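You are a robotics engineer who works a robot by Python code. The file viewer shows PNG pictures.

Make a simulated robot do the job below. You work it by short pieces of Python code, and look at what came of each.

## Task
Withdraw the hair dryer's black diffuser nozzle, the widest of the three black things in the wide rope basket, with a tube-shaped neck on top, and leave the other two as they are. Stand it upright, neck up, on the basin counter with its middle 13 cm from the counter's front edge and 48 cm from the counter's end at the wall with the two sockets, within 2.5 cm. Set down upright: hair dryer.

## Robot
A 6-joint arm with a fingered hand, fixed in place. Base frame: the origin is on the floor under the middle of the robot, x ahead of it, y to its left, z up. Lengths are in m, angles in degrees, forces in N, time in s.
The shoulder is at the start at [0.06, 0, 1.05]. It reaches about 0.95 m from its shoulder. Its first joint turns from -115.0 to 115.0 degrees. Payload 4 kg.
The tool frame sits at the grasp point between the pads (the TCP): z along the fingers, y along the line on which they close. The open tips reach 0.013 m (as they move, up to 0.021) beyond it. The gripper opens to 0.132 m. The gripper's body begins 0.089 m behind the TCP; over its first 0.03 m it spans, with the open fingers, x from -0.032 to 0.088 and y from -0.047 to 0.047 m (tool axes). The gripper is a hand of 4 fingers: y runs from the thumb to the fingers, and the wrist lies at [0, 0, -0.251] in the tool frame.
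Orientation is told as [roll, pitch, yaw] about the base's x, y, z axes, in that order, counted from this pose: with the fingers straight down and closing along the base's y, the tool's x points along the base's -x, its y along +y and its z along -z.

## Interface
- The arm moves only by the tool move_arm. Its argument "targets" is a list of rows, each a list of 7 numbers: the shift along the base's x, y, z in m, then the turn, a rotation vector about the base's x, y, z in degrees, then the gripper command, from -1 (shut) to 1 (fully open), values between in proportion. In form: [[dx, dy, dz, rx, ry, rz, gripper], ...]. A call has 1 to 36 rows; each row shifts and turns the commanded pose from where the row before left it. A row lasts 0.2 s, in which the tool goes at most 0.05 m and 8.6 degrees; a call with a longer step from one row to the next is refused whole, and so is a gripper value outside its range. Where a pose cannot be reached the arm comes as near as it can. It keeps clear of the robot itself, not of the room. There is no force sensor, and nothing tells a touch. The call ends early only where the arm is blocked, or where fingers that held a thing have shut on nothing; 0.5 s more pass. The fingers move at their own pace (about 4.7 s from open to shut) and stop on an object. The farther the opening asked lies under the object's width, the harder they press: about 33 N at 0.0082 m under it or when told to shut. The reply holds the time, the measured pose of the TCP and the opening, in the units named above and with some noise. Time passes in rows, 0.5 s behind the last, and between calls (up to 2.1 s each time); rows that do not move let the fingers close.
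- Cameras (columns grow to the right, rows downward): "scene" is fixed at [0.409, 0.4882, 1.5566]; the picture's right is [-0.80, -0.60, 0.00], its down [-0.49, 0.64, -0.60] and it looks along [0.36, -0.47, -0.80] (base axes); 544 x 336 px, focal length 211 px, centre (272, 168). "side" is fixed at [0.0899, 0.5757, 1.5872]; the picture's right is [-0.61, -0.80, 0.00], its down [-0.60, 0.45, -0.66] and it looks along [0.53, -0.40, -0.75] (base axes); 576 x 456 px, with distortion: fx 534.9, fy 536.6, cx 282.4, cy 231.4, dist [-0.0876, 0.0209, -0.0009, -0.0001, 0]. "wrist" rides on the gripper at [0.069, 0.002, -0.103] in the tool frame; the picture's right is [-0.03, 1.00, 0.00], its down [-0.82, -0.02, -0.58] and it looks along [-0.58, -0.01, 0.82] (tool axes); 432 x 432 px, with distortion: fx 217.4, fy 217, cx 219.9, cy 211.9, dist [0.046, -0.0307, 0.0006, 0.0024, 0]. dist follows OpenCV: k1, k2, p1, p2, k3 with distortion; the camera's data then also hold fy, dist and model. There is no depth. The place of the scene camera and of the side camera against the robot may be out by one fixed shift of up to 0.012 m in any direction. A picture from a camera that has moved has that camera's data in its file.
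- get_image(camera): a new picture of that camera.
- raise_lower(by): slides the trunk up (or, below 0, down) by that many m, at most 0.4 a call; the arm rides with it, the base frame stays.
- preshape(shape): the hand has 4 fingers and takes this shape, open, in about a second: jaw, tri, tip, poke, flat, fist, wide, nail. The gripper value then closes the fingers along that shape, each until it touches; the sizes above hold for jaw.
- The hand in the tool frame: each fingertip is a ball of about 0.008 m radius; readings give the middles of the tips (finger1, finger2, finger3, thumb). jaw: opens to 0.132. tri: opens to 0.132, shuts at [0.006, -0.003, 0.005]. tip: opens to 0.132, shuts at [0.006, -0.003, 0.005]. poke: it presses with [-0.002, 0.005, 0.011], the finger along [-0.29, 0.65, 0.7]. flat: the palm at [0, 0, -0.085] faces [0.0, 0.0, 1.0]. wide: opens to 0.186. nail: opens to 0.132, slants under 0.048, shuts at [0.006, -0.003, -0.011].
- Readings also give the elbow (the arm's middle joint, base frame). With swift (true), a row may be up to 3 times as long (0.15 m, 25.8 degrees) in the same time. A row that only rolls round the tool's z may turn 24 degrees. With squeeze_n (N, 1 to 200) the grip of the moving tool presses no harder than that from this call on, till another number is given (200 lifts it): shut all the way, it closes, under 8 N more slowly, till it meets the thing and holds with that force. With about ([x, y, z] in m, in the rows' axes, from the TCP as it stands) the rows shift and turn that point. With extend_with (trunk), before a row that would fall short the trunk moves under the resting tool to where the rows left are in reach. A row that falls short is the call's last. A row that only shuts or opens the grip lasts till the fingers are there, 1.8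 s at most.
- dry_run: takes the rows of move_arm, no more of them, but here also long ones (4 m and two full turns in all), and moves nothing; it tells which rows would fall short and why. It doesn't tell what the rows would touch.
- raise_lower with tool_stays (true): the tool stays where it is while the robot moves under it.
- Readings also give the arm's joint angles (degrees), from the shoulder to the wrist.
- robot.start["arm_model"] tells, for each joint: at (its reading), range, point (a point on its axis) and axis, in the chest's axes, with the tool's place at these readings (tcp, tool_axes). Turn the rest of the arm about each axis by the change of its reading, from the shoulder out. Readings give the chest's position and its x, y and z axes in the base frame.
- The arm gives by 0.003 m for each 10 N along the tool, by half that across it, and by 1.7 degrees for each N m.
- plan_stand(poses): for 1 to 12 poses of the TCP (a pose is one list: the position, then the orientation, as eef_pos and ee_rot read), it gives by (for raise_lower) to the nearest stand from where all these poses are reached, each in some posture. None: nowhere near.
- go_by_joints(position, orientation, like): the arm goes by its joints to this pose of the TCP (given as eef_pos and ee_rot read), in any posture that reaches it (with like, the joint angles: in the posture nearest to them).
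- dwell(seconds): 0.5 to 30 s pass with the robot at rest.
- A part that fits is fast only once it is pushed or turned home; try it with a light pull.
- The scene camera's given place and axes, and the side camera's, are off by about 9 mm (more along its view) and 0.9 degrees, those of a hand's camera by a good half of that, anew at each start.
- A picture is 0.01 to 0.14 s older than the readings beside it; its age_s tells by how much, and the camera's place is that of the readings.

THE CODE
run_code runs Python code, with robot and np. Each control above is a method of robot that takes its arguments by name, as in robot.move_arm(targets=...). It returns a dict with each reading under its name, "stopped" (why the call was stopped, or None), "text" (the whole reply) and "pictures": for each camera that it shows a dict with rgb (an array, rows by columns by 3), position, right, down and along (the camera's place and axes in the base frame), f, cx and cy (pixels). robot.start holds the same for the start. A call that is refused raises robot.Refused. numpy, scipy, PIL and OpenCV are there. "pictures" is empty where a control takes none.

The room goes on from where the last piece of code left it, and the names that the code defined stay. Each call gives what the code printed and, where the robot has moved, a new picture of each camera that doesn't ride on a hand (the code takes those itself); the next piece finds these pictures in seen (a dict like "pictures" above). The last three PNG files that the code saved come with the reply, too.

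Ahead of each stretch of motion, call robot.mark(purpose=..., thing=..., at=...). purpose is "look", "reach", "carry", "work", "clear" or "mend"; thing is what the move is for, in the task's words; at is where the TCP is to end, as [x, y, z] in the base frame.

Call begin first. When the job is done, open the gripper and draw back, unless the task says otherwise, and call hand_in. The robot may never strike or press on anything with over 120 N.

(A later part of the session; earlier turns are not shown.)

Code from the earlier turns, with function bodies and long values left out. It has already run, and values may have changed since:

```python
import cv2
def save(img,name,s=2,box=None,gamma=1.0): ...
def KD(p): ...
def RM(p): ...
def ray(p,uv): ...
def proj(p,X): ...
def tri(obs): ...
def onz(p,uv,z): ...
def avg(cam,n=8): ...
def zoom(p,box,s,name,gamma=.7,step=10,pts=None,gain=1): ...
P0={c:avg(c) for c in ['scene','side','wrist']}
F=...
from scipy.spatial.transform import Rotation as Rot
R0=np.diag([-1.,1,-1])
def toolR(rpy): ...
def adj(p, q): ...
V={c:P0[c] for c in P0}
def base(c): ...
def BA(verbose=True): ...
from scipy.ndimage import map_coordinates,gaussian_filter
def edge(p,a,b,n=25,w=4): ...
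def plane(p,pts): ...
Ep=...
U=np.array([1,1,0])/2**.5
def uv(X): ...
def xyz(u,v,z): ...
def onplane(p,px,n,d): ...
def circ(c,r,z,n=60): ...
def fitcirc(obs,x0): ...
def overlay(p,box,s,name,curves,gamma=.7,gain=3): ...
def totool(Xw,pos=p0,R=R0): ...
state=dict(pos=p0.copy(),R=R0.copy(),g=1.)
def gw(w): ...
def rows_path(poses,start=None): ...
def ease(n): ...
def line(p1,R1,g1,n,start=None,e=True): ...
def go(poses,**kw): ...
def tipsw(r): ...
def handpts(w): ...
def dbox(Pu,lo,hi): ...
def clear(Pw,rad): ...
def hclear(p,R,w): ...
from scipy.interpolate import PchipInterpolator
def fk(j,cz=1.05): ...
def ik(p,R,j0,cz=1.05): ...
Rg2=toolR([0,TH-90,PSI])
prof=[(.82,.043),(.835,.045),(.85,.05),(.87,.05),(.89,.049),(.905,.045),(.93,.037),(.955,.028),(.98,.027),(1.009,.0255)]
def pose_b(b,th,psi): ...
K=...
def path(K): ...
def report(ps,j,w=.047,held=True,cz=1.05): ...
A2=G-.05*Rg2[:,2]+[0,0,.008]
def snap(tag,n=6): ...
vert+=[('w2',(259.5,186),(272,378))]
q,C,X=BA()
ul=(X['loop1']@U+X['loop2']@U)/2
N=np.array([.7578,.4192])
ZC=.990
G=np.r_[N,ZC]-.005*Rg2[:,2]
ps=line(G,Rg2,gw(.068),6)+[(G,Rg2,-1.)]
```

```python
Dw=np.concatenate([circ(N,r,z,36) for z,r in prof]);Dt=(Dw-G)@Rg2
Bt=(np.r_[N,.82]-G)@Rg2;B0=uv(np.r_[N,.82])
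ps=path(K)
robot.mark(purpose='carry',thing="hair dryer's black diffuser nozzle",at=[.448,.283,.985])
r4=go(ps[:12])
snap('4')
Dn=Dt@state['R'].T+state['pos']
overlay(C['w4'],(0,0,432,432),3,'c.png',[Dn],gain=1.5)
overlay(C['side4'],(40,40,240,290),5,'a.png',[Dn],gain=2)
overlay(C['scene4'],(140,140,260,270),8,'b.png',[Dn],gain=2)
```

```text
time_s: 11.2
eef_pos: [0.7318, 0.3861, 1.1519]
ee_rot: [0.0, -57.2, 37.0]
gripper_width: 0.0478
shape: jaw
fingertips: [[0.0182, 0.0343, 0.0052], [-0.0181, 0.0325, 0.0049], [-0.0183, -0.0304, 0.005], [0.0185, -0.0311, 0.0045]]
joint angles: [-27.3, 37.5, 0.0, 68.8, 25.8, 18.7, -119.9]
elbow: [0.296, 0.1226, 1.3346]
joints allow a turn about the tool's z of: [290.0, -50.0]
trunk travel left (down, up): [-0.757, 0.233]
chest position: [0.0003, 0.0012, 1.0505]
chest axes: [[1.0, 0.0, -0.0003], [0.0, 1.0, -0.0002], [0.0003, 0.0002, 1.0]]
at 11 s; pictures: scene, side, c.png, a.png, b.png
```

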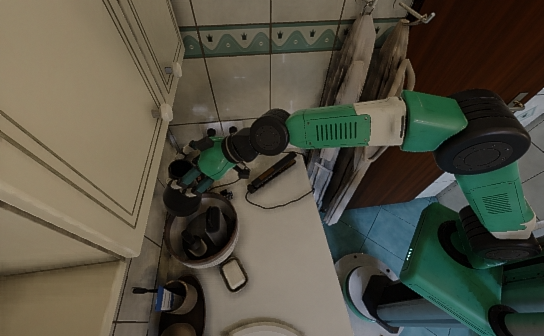

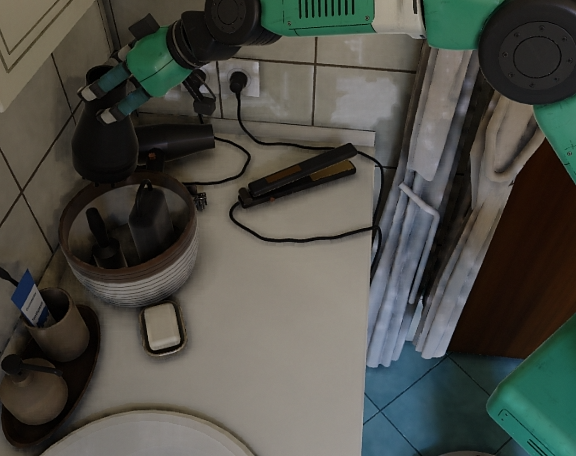

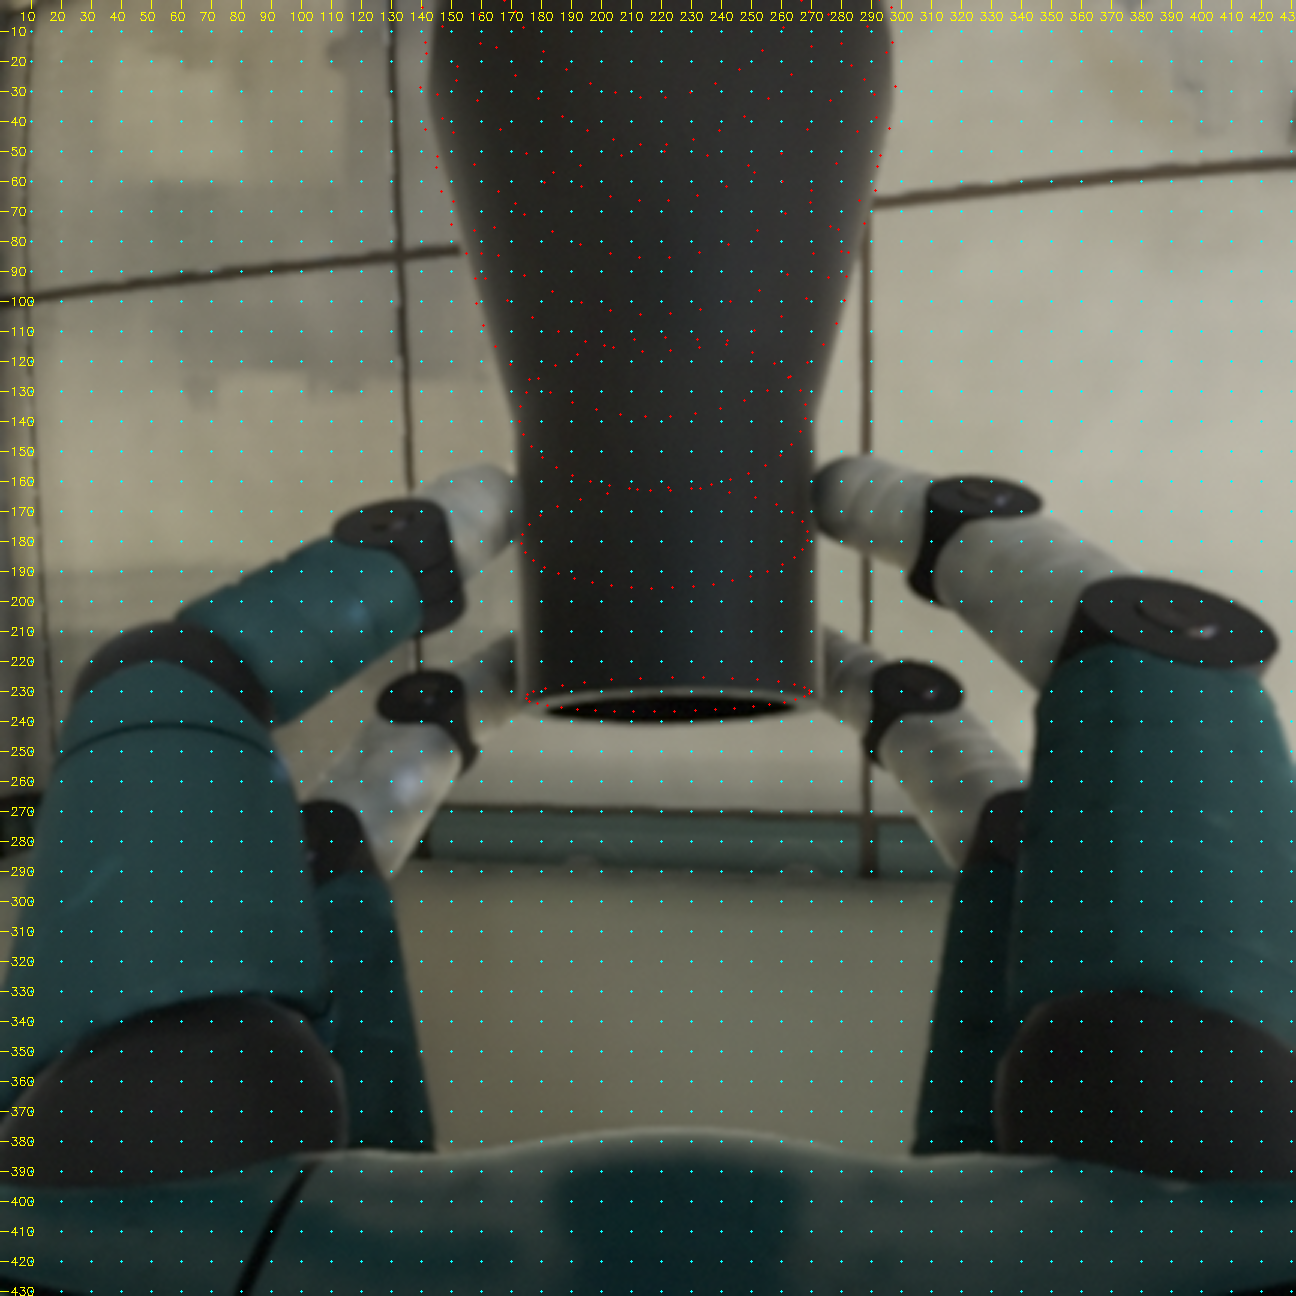

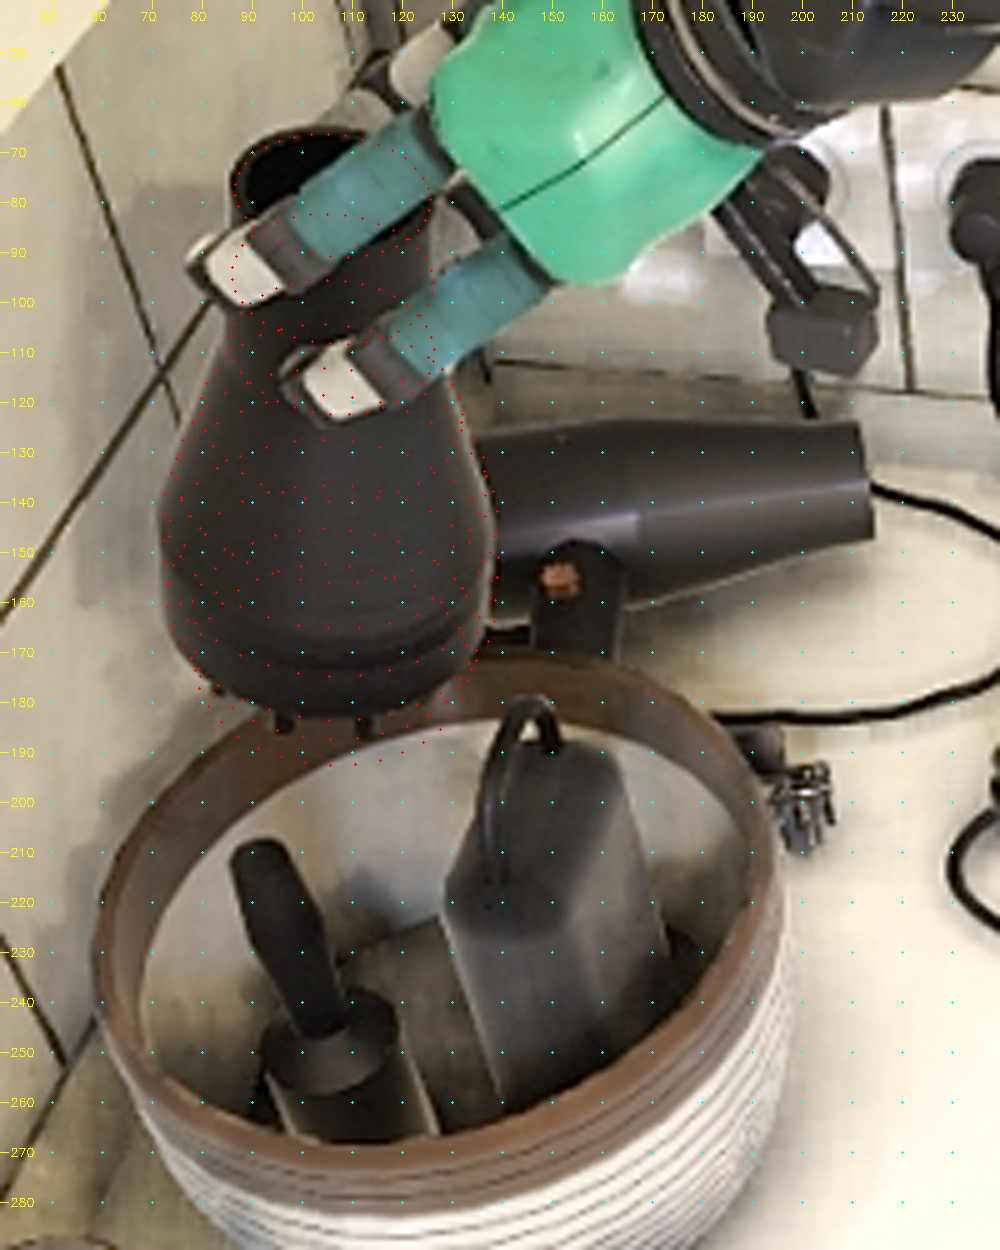

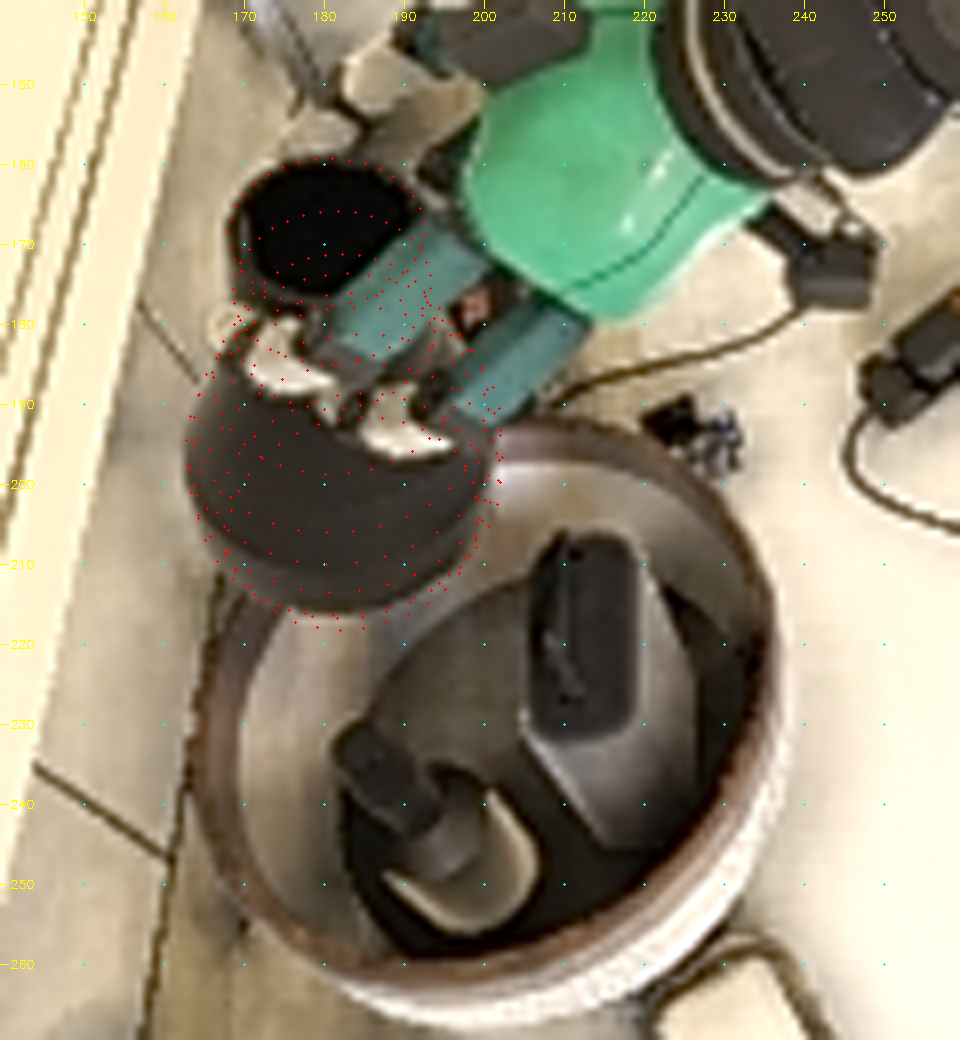

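```python
def ridge(p,pts,w=3,n=5):
    g=gaussian_filter(np.array(p['rgb'],float).mean(2),.7);out=[];s=np.arange(-w,w+.01,.1)
    pts=np.array(pts,float)
    for a,b in zip(pts[:-1],pts[1:]):
        t=(b-a)/np.linalg.norm(b-a);nn=np.array([-t[1],t[0]])
        for k in np.linspace(0,1,n,endpoint=False):
            pp=a+(b-a)*k+s[:,None]*nn;v=map_coordinates(g,[pp[:,1],pp[:,0]],order=3);out.append(pp[np.argmin(v)])
    return np.array(out)
cw=ridge(P0['wrist'],[(270,123),(285,127.5),(303,134),(315,143),(328,149),(338,159)])
cs=ridge(P0['side'],[(371,227.7),(352,232),(335,237),(302,240.3),(270,240),(262,238.5),(246,229),(233,219),(230,212),(234,205)],n=20)
cw2=ridge(P0['wrist'],[(328,237),(318,232),(303,230),(292,235),(282,240),(279,250),(281,258)])
cs2=ridge(P0['side'],[(190,183),(215,182.5),(228,179),(239,175),(246,164),(249,156),(243,149),(230,142),(216,137.5)],n=20)
for z in np.arange(.80,.835,.004):
    o=[]
    for a,b in [(cw,cs),(cw2,cs2)]:
        A=np.array([onz(C['wrist'],u,z) for u in a]);B=np.array([onz(C['side'],u,z) for u in b])
        o.append(np.linalg.norm(A[:,None]-B[None],axis=2).min(1).mean())
    print(round(z,3),np.round(o,4))
for c in Ep: print(c,[uv(onz(C[c],Ep[c][i],.814)).round(4) for i in (2,12,-2)])
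print('upstand foot',uv(onz(C['side'],(373.8,146),.814)),uv(onz(C['side'],(225,133),.814)))
```

```text
0.8 [0.0165 0.0137]
0.804 [0.0136 0.0114]
0.808 [0.0107 0.009 ]
0.812 [0.0079 0.0067]
0.816 [0.005  0.0043]
0.82 [0.0022 0.0019]
0.824 [0.0012 0.0009]
0.828 [0.0036 0.0032]
0.832 [0.0065 0.0057]
side [array([ 0.3925, -0.1753,  0.814 ]), array([ 0.3927, -0.0521,  0.814 ]), array([0.3929, 0.062 , 0.814 ])]
scene [array([ 0.3924, -0.2187,  0.814 ]), array([ 0.3928, -0.0664,  0.814 ]), array([0.3937, 0.0657, 0.814 ])]
wrist [array([ 0.3847, -0.4645,  0.814 ]), array([ 0.3849, -0.2756,  0.814 ]), array([ 0.3854, -0.1284,  0.814 ])]
upstand foot [ 0.3947559 -0.5866627  0.814    ] [ 0.72638413 -0.58670793  0.814     ]
at 11 s; pictures: none, as the robot has not moved
```

```python
TU,TV=.5215,-.117
du,dv=TU-B0[0],TV-B0[1]
k12=PchipInterpolator(K[:,0],K[:,1:])(12)
K2=np.array([np.r_[0,k12],[2,-.004,-.025,.187,32,36],[4,-.035,-.035,.205,32,35],[7,-.11,-.028,.21,38,35],[10,-.20,.015,.19,45,36],[13,-.275,.085,.14,48,36],[16,du+.003,dv-.003,.07,48,36],[19,du,dv,.025,48,36]])
ps2=path(K2)
j=report(ps2,np.array(r4['joint angles']))
pf,Rf=pose_b(xyz(TU,TV,.812),48,36)
report([(pf,Rf,0),(pf+[0,0,.06]-.03*Rf[:,2],Rf,0)],j)
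print(robot.dry_run(targets=rows_path(ps2))['text'])
```

```text
1 [0.732 0.377 1.163] [ -27.   36.    0.   69.   27.   19. -121.] 0.0 hand (40, 42) {'box': 21, 'cab': 84, 'knob': 122, 'brush': 39, 'loop': 25, 'rim': 58}
2 [0.731 0.369 1.173] [ -26.   35.   -0.   70.   26.   19. -120.] 0.0 hand (45, 38) {'box': 26, 'cab': 74, 'knob': 111, 'brush': 48, 'loop': 28, 'rim': 66}
3 [0.727 0.356 1.184] [ -25.   33.    0.   71.   26.   20. -120.] 0.0 hand (42, 36) {'box': 33, 'cab': 64, 'knob': 99, 'brush': 58, 'loop': 27, 'rim': 74}
4 [0.716 0.34  1.191] [ -24.   30.    0.   75.   28.   19. -123.] 0.0 hand (47, 49) {'box': 41, 'cab': 56, 'knob': 91, 'brush': 67, 'loop': 22, 'rim': 79}
5 [0.702 0.327 1.195] [ -24.   28.   -0.   78.   29.   20. -123.] 0.0 hand (56, 64) {'box': 44, 'cab': 58, 'knob': 88, 'brush': 74, 'loop': 17, 'rim': 81}
6 [0.688 0.315 1.198] [ -23.   26.   -0.   79.   25.   23. -120.] 0.0 hand (66, 73) {'box': 49, 'cab': 65, 'knob': 86, 'brush': 85, 'loop': 22, 'rim': 83}
7 [0.672 0.302 1.2  ] [ -23.   23.   -0.   81.   22.   26. -118.] 0.0 hand (80, 82) {'box': 56, 'cab': 78, 'knob': 90, 'brush': 99, 'loop': 29, 'rim': 87}
8 [0.651 0.292 1.199] [ -23.   21.    0.   84.   21.   28. -117.] 0.0 hand (98, 98) {'box': 57, 'cab': 97, 'knob': 101, 'brush': 113, 'loop': 38, 'rim': 88}
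9 [0.624 0.286 1.192] [ -23.   18.    0.   88.   19.   29. -115.] 0.0 hand (122, 121) {'box': 57, 'cab': 120, 'knob': 121, 'brush': 130, 'loop': 55, 'rim': 84}
10 [0.596 0.281 1.183] [ -24.   14.    0.   94.   17.   29. -114.] 0.0 hand (147, 147) {'box': 69, 'cab': 145, 'knob': 143, 'brush': 149, 'loop': 79, 'rim': 77}
11 [0.563 0.28  1.171] [ -26.   11.   -0.  100.   15.   27. -111.] 0.0 hand (174, 177) {'box': 89, 'cab': 172, 'knob': 170, 'brush': 169, 'loop': 103, 'rim': 75}
12 [0.529 0.281 1.153] [ -29.    8.    0.  107.   12.   23. -107.] 0.0 hand (203, 204) {'box': 112, 'cab': 201, 'knob': 202, 'brush': 190, 'loop': 127, 'rim': 83}
13 [0.501 0.283 1.134] [ -31.    6.   -0.  114.   10.   19. -103.] 0.0 hand (229, 230) {'box': 127, 'cab': 227, 'knob': 233, 'brush': 209, 'loop': 148, 'rim': 96}
14 [0.479 0.283 1.111] [ -33.    5.   -0.  120.    8.   14. -100.] 0.0 hand (253, 255) {'box': 141, 'cab': 252, 'knob': 263, 'brush': 224, 'loop': 165, 'rim': 108}
15 [0.462 0.284 1.086] [-35.   5.   0. 125.   5.   8. -96.] 0.0 hand (277, 279) {'box': 155, 'cab': 277, 'knob': 292, 'brush': 237, 'loop': 180, 'rim': 118}
16 [0.453 0.284 1.064] [-36.   6.   0. 129.   2.   4. -93.] 0.0 hand (291, 295) {'box': 162, 'cab': 295, 'knob': 313, 'brush': 243, 'loop': 188, 'rim': 126}
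17 [0.451 0.284 1.046] [-36.   7.   0. 131.   5.  -0. -95.] 0.0 hand (298, 305) {'box': 164, 'cab': 308, 'knob': 327, 'brush': 245, 'loop': 192, 'rim': 128}
18 [0.449 0.284 1.031] [-36.   9.   0. 132.   2.  -3. -92.] 0.0 hand (306, 314) {'box': 165, 'cab': 319, 'knob': 340, 'brush': 246, 'loop': 196, 'rim': 130}
19 [0.449 0.284 1.019] [-36.  10.  -0. 134.   1.  -6. -91.] 0.0 hand (312, 321) {'box': 166, 'cab': 328, 'knob': 349, 'brush': 247, 'loop': 200, 'rim': 131}
1 [0.449 0.284 0.986] [-36.  15.  -0. 136.   1. -13. -90.] 0.0 hand (328, 341) {'box': 166, 'cab': 353, 'knob': 376, 'brush': 248, 'loop': 209, 'rim': 139}
2 [0.433 0.272 1.068] [-36.   2.   0. 132.  -3.   4. -87.] 0.0 hand (310, 314) {'box': 186, 'cab': 310, 'knob': 327, 'brush': 267, 'loop': 211, 'rim': 149}
every row is in reach
fingertips at the last pose, as now bent (base frame): [[0.422, 0.306, 1.003], [0.444, 0.32, 1.027], [0.481, 0.27, 1.027], [0.459, 0.253, 1.003]]
at 11 s; pictures: scene, side
```

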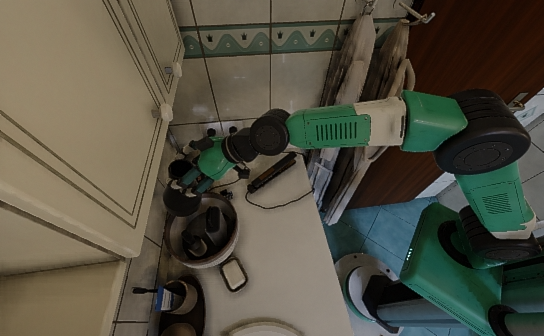

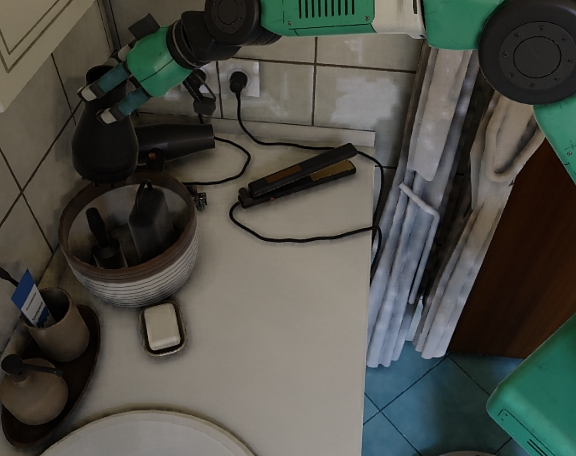

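```python
cc=tri([(C['side'],(505,414.5)),(C['scene'],(409.5,284.2))]);print('chest corner',cc,uv(cc[0]))
cc=tri([(C['side'],(487,406)),(C['scene'],(399.5,277))]);print('chest corner',cc,uv(cc[0]))
assert uv(cc[0])[0]<.33
K2=np.array([np.r_[0,k12],[2,-.004,-.025,.187,32,36],[4,-.035,-.035,.205,32,35],[7,-.11,-.028,.21,38,35],[10,-.20,.015,.195,45,36],[13,-.275,.085,.165,48,36],[16,du,dv,.14,48,36]])
ps2=path(K2)
pf,Rf=pose_b(xyz(TU,TV,.814),48,36)
robot.mark(purpose='carry',thing="hair dryer's black diffuser nozzle",at=[float(a) for a in pf])
r5=go(ps2)
snap('5',4)
if r5['stopped'] is None and r5['gripper_width']>.045:
    r6=robot.raise_lower(by=-.12);print(r6['text'])
    state['pos']=state['pos']+[0,0,-.12]
    snap('6')
    Dn=Dt@state['R'].T+state['pos']
    print(state['pos'])
    zoom(V['side6'],(220,190,380,380),7,'a.png',gamma=.7,gain=1.3)
    zoom(V['side5'],(220,130,380,320),7,'b.png',gamma=.7,gain=1.3)
    zoom(V['w6'],(0,0,432,432),3,'c.png',step=20)
```

```text
chest corner (array([0.13071764, 0.17657383, 0.89227522]), [array([-2.3,  1.4]), array([ 0.9, -0.8])]) [0.21728788 0.03242523 0.89227522]
chest corner (array([0.15432781, 0.17110499, 0.8741124 ]), [array([ 0.4, -0.3]), array([-0.2,  0.2])]) [0.23011574 0.01186325 0.8741124 ]
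time_s: 14.9
eef_pos: [0.4531, 0.2829, 1.1357]
ee_rot: [0.2, -42.1, 36.1]
gripper_width: 0.0478
shape: jaw
fingertips: [[0.0182, 0.0343, 0.0052], [-0.0181, 0.0325, 0.0049], [-0.0183, -0.0304, 0.005], [0.0185, -0.0311, 0.0045]]
joint angles: [-35.7, -0.2, 0.0, 120.3, 1.3, 17.8, -91.5]
elbow: [0.0893, 0.0231, 1.4427]
joints allow a turn about the tool's z of: [260.0, -80.0]
trunk travel left (down, up): [-0.757, 0.233]
chest position: [0.0001, 0.0011, 1.0505]
chest axes: [[1.0, 0.0, -0.0001], [0.0, 1.0, -0.0001], [0.0001, 0.0001, 1.0]]
time_s: 16.9
eef_pos: [0.4511, 0.2836, 1.0164]
ee_rot: [0.1, -41.9, 36.1]
gripper_width: 0.0478
shape: jaw
fingertips: [[0.0182, 0.0343, 0.0052], [-0.0181, 0.0325, 0.0049], [-0.0183, -0.0304, 0.005], [0.0185, -0.0311, 0.0045]]
joint angles: [-35.6, -0.2, 0.0, 120.0, 1.5, 18.2, -91.8]
elbow: [0.0889, 0.0191, 1.3204]
trunk travel left (down, up): [-0.637, 0.353]
chest position: [0.0009, -0.0, 0.9303]
chest axes: [[1.0, 0.0, -0.0001], [0.0, 1.0, -0.0001], [0.0001, 0.0001, 1.0]]
[0.44878099 0.28405817 1.01371572]
at 17 s; pictures: scene, side, a.png, b.png, c.png
```

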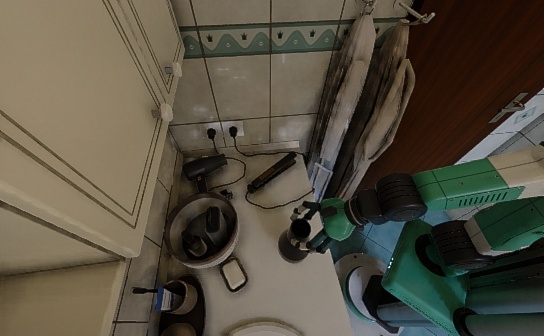

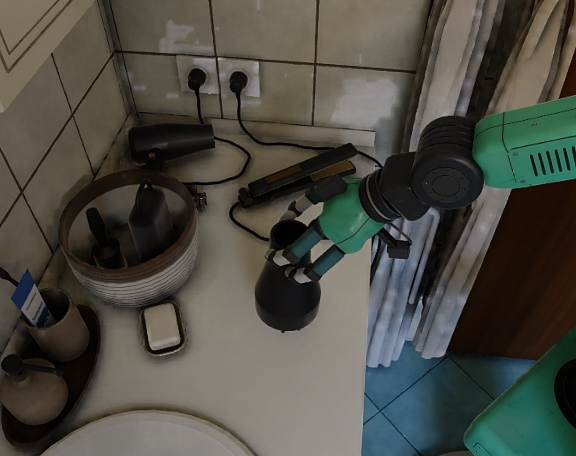

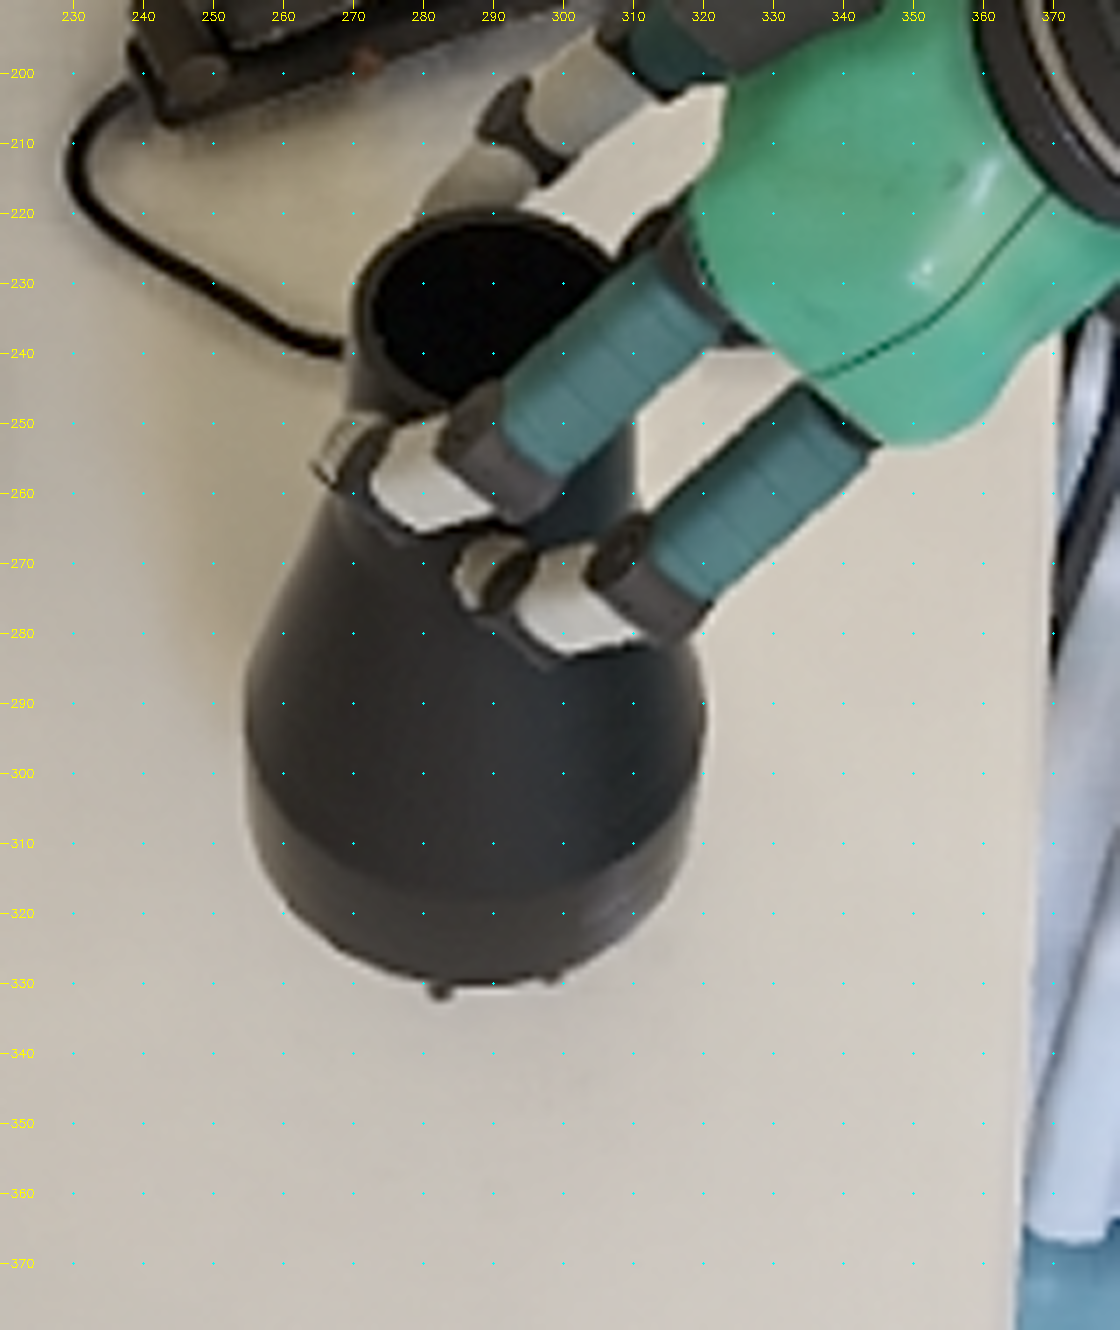

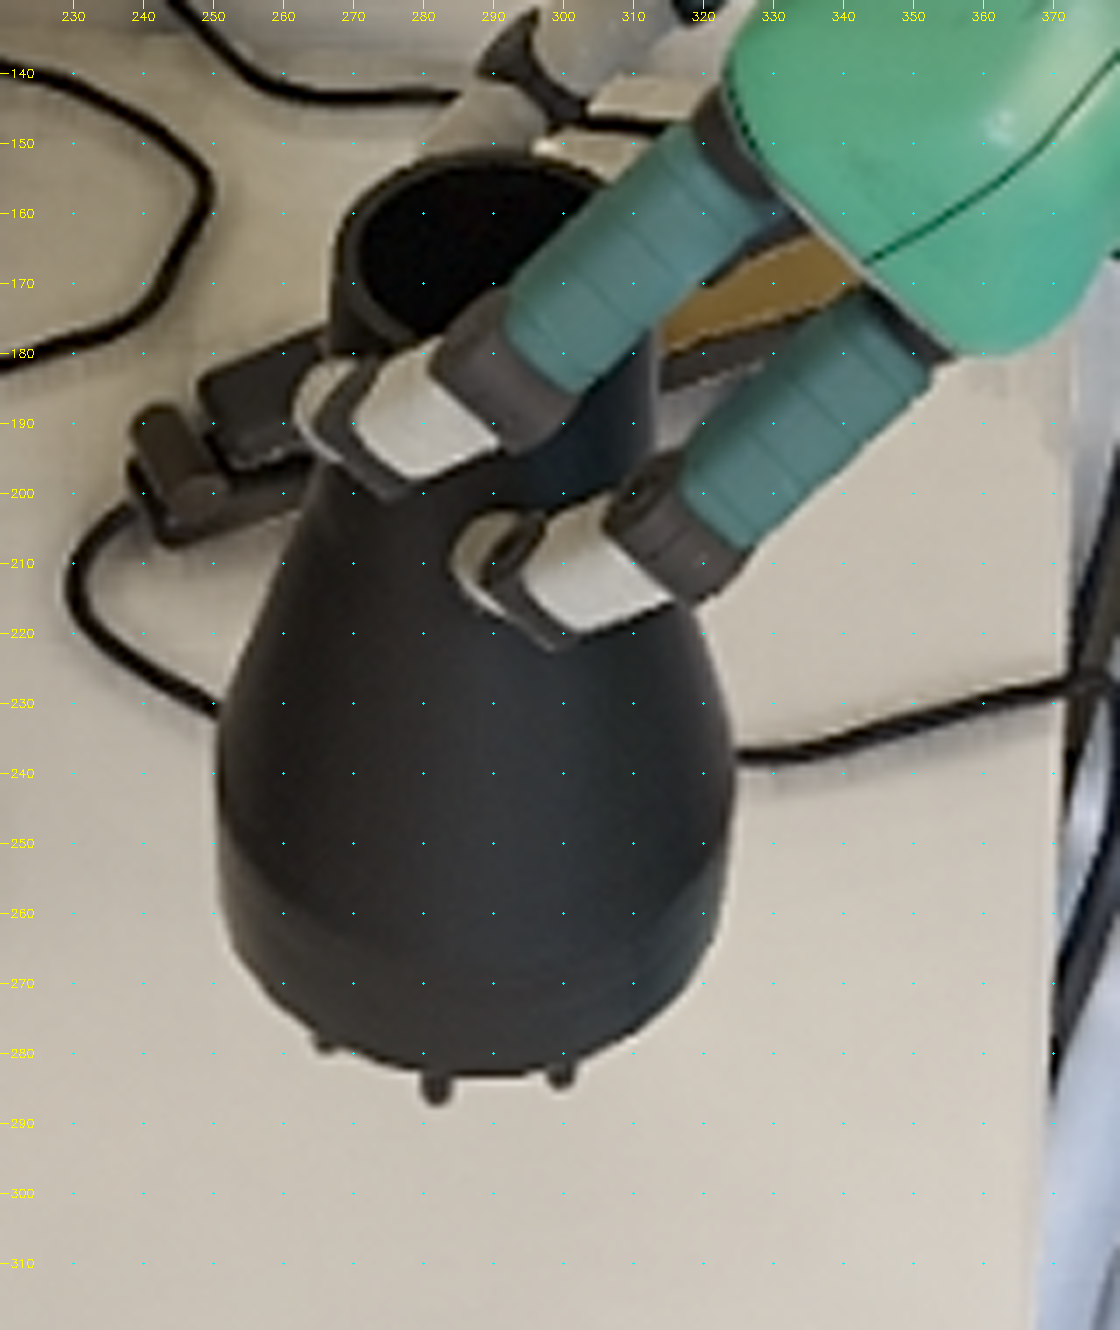

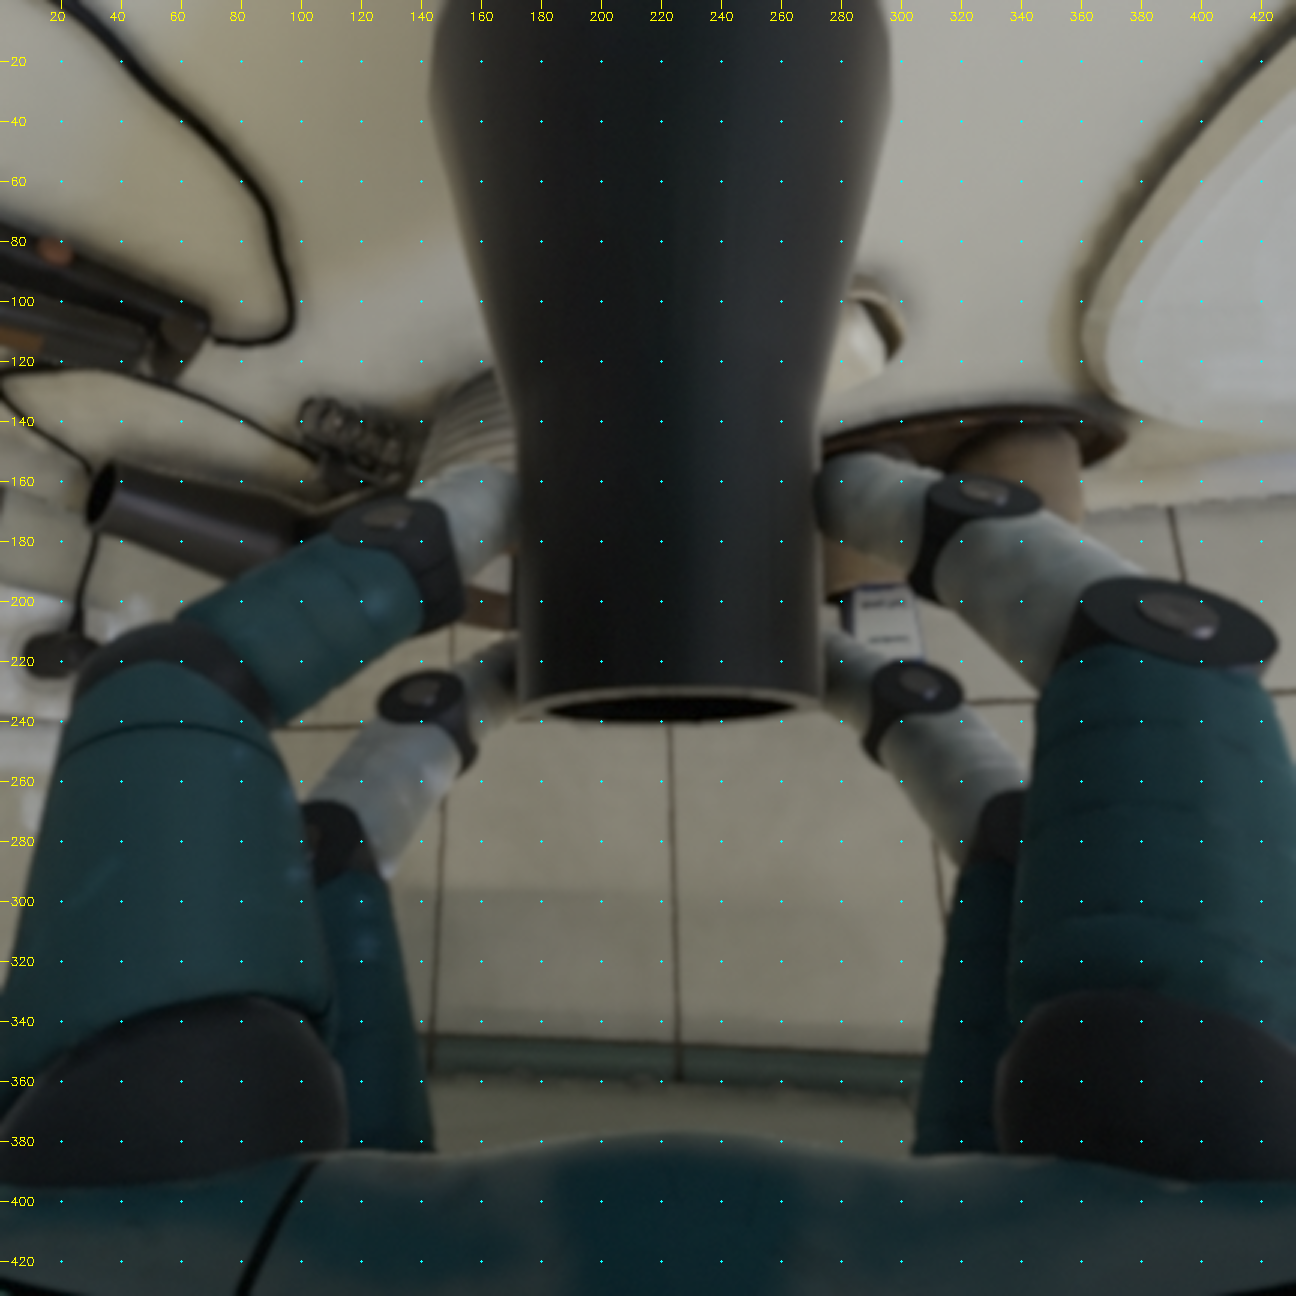

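```python
F['led']['w6']=(18.5,83);F['wa']['w6']=(148.5,240.8);F['wa'].pop('w6')
F['wa']['w4']=(132.5,85)
vert+=[('w6',(223,242),(225.7,358)),('w6',(147.5,265),(143,355))]
q,C,X=BA(False);print(q)
for k in ['neck','led','tile1b','tile2b','upst_top']: print(k,uv(X[k]).round(4))
def meanpose(tag):
    # tool pose from averaged wrist camera pose
    Rc0=RM(P0['wrist']);Rc=RM(V['w'+tag]);R=Rc.T@Rc0@R0;u,s,vt=np.linalg.svd(R);R=u@vt
    return V['w'+tag]['position']-R@np.array([.069,.002,-.103]),R
def intool(cam,tag):
    p,R=meanpose(tag);n=dict(C[cam+tag]);n['position']=(n['position']-p)@R
    for k in ['right','down','along']: n[k]=n[k]@R
    return n
p6,R6=meanpose('6');print(p6,meanpose('3')[0],meanpose('5')[0])
for obs in [[('4',(96.3,184.3)),('5',(281.8,285.2)),('6',(282.5,330.6))],[('4',(112.5,185.5)),('5',(299.7,282.9)),('6',(298.2,328.2))]]:
    t,e=tri([(intool('side',k),u) for k,u in obs]);w=R6@t+p6;print(w.round(4),e,np.linalg.norm((w-(R6@Bt+p6))[:2]))
for z in [.955,.96,.965,.97,.975,.98]:
    pp=np.array([onz(C['side'],a,z) for a in [(266.2,278),(281.8,285.2),(299.7,282.9)]]);p5,R5=meanpose('5')
    print(z-.12,np.linalg.norm(np.diff(pp,axis=0),axis=1)/2/np.sin(np.radians(15)),np.linalg.norm((pp-(R5@Bt+p5))[:,:2],axis=1))
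cw6=ridge(V['w6'],[(22,3),(38,16),(52,31),(70,47),(84,62),(90,73),(93,87),(97,103)])
for z in np.arange(.812,.83,.002):
    o=[]
    for cam,a,b in [('wrist',cw,cs),('wrist',cw2,cs2),('w6',cw6,cs)]:
        A=np.array([onz(C[cam],u,z) for u in a]);B=np.array([onz(C['side'],u,z) for u in b])
        o.append(np.linalg.norm(A[:,None]-B[None],axis=2).min(1).mean())
    print(round(z,3),np.round(o,4))
print(uv(R6@Bt+p6))
for c in Ep: print(c,[uv(onz(C[c],Ep[c][i],.818)).round(4) for i in (2,12,-2)])
```

```text
{'scene': array([ 0.26028403, -0.92716509,  0.18119436,  0.00855781,  0.0052536 ,
       -0.00636104]), 'side': array([0.04767565, 0.35970398, 0.02438985, 0.00834483, 0.01214681,
       0.01755581]), 'wrist': array([ 7.48839554e-01, -2.83331099e-01, -4.56737886e-02, -1.92205792e-03,
       -7.32905212e-04,  1.21508994e-03])}
neck [ 0.833  -0.2396  1.0103]
led [ 0.5884 -0.383   0.8273]
tile1b [ 0.5329 -0.6009  0.8459]
tile2b [ 0.7341 -0.5998  0.8458]
upst_top [ 0.3983 -0.5946  0.8503]
[0.45032559 0.28218504 1.01631471] [0.75648491 0.41647378 0.99302365] [0.45130502 0.28236693 1.1370245 ]
[0.4331 0.3096 0.8426] [array([-0.6,  0.7]), array([-0. , -0.8]), array([ 0.5, -0.1])] 0.03229007969460727
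[0.4229 0.2865 0.8396] [array([-0.4,  0.5]), array([-0.3, -0.7]), array([0.5, 0. ])] 0.030274508615656635
0.835 [0.0490219  0.04910995] [0.0334574  0.02791499 0.02838802]
0.84 [0.04862073 0.04870806] [0.03499376 0.03134508 0.03126889]
0.845 [0.04821957 0.04830618] [0.03683645 0.03480523 0.03428913]
0.85 [0.04781841 0.04790429] [0.03894202 0.0382873  0.03741501]
0.855 [0.04741724 0.04750241] [0.04127025 0.0417858  0.04062215]
0.86 [0.04701608 0.04710053] [0.04378564 0.04529693 0.04389275]
0.812 [0.0077 0.0067 0.0015]
0.814 [0.0063 0.0054 0.0013]
0.816 [0.0048 0.0042 0.0009]
0.818 [0.0035 0.003  0.0007]
0.82 [0.0021 0.0019 0.0007]
0.822 [0.0009 0.0008 0.0009]
0.824 [0.0013 0.0009 0.001 ]
0.826 [0.0025 0.002  0.0014]
0.828 [0.0038 0.0033 0.0017]
[ 0.52140639 -0.11936398  0.84260153]
side [array([ 0.393 , -0.1725,  0.818 ]), array([ 0.3932, -0.0498,  0.818 ]), array([0.3934, 0.0637, 0.818 ])]
scene [array([ 0.3938, -0.2172,  0.818 ]), array([ 0.3943, -0.0657,  0.818 ]), array([0.3952, 0.0657, 0.818 ])]
wrist [array([ 0.3835, -0.4635,  0.818 ]), array([ 0.3837, -0.2763,  0.818 ]), array([ 0.3842, -0.1305,  0.818 ])]
at 17 s; pictures: none, as the robot has not moved
```

```python
pf=state['pos']+xyz(.001,.001,-.030)
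robot.mark(purpose='carry',thing="hair dryer's black diffuser nozzle",at=[float(a) for a in pf])
r7=go([(state['pos']+(pf-state['pos'])*t,state['R'],-1.) for t in (.25,.52,.74,.88,.96,1)])
snap('7')
p7,R7=meanpose('7');print(p7,p7-p6,Rot.from_matrix(R7@R6.T).as_rotvec(degrees=True))
def shift(a,b,box,guess=(0,0)):
    A=np.float32(a['rgb'].mean(2));B=np.float32(b['rgb'].mean(2))
    Tm=A[box[1]:box[3],box[0]:box[2]].copy();M=np.float32([[1,0,box[0]+guess[0]],[0,1,box[1]+guess[1]]])
    cc,M=cv2.findTransformECC(Tm,B,M,cv2.MOTION_TRANSLATION,(3,200,1e-6),None,3);return (M[:,2]-box[:2]).round(2),round(cc,3)
w=np.array([.425,.31,.868])
print('foot',shift(V['side6'],V['side7'],(250,312,325,338),(0,10)),proj(C['side'],w+xyz(.001,.001,-.03))-proj(C['side'],w))
w=p6+R6@[0,.04,-.11]
print('hand',shift(V['side6'],V['side7'],(325,205,372,250),(-2,15)),proj(C['side'],w+xyz(.001,.001,-.03))-proj(C['side'],w))
print('neck in hand',shift(V['w6'],V['w7'],(180,222,215,246)))
zoom(V['side7'],(220,190,380,380),7,'a.png',gamma=.7,gain=1.3)
zoom(V['w7'],(0,0,432,432),3,'c.png',step=20)
```

```text
time_s: 18.7
eef_pos: [0.4509, 0.2845, 0.9862]
ee_rot: [0.1, -42.0, 36.2]
gripper_width: 0.0478
shape: jaw
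fingertips: [[0.0182, 0.0343, 0.0052], [-0.0181, 0.0325, 0.0049], [-0.0183, -0.0304, 0.005], [0.0178, -0.0305, 0.0045]]
joint angles: [-36.0, 1.9, 0.0, 123.9, 1.1, 12.0, -91.2]
elbow: [0.1032, 0.0299, 1.3157]
joints allow a turn about the tool's z of: [260.0, -80.0]
trunk travel left (down, up): [-0.637, 0.353]
chest position: [0.0007, -0.0, 0.9303]
chest axes: [[1.0, 0.0, 0.0001], [0.0, 1.0, 0.0], [-0.0001, 0.0, 1.0]]
[0.45066578 0.28436902 0.9871395 ] [ 0.00034019  0.00218398 -0.02917521] [ 0.0498348  -0.15430293  0.03373287]
foot (array([-0.88, 11.57]), 0.961) [[-0.73988275 10.65587162]]
hand (array([-3.81, 17.76]), 0.915) [[-2.93336453 16.95719833]]
neck in hand (array([1.37, 0.52]), 0.974)
at 19 s; pictures: scene, side, a.png, c.png
```

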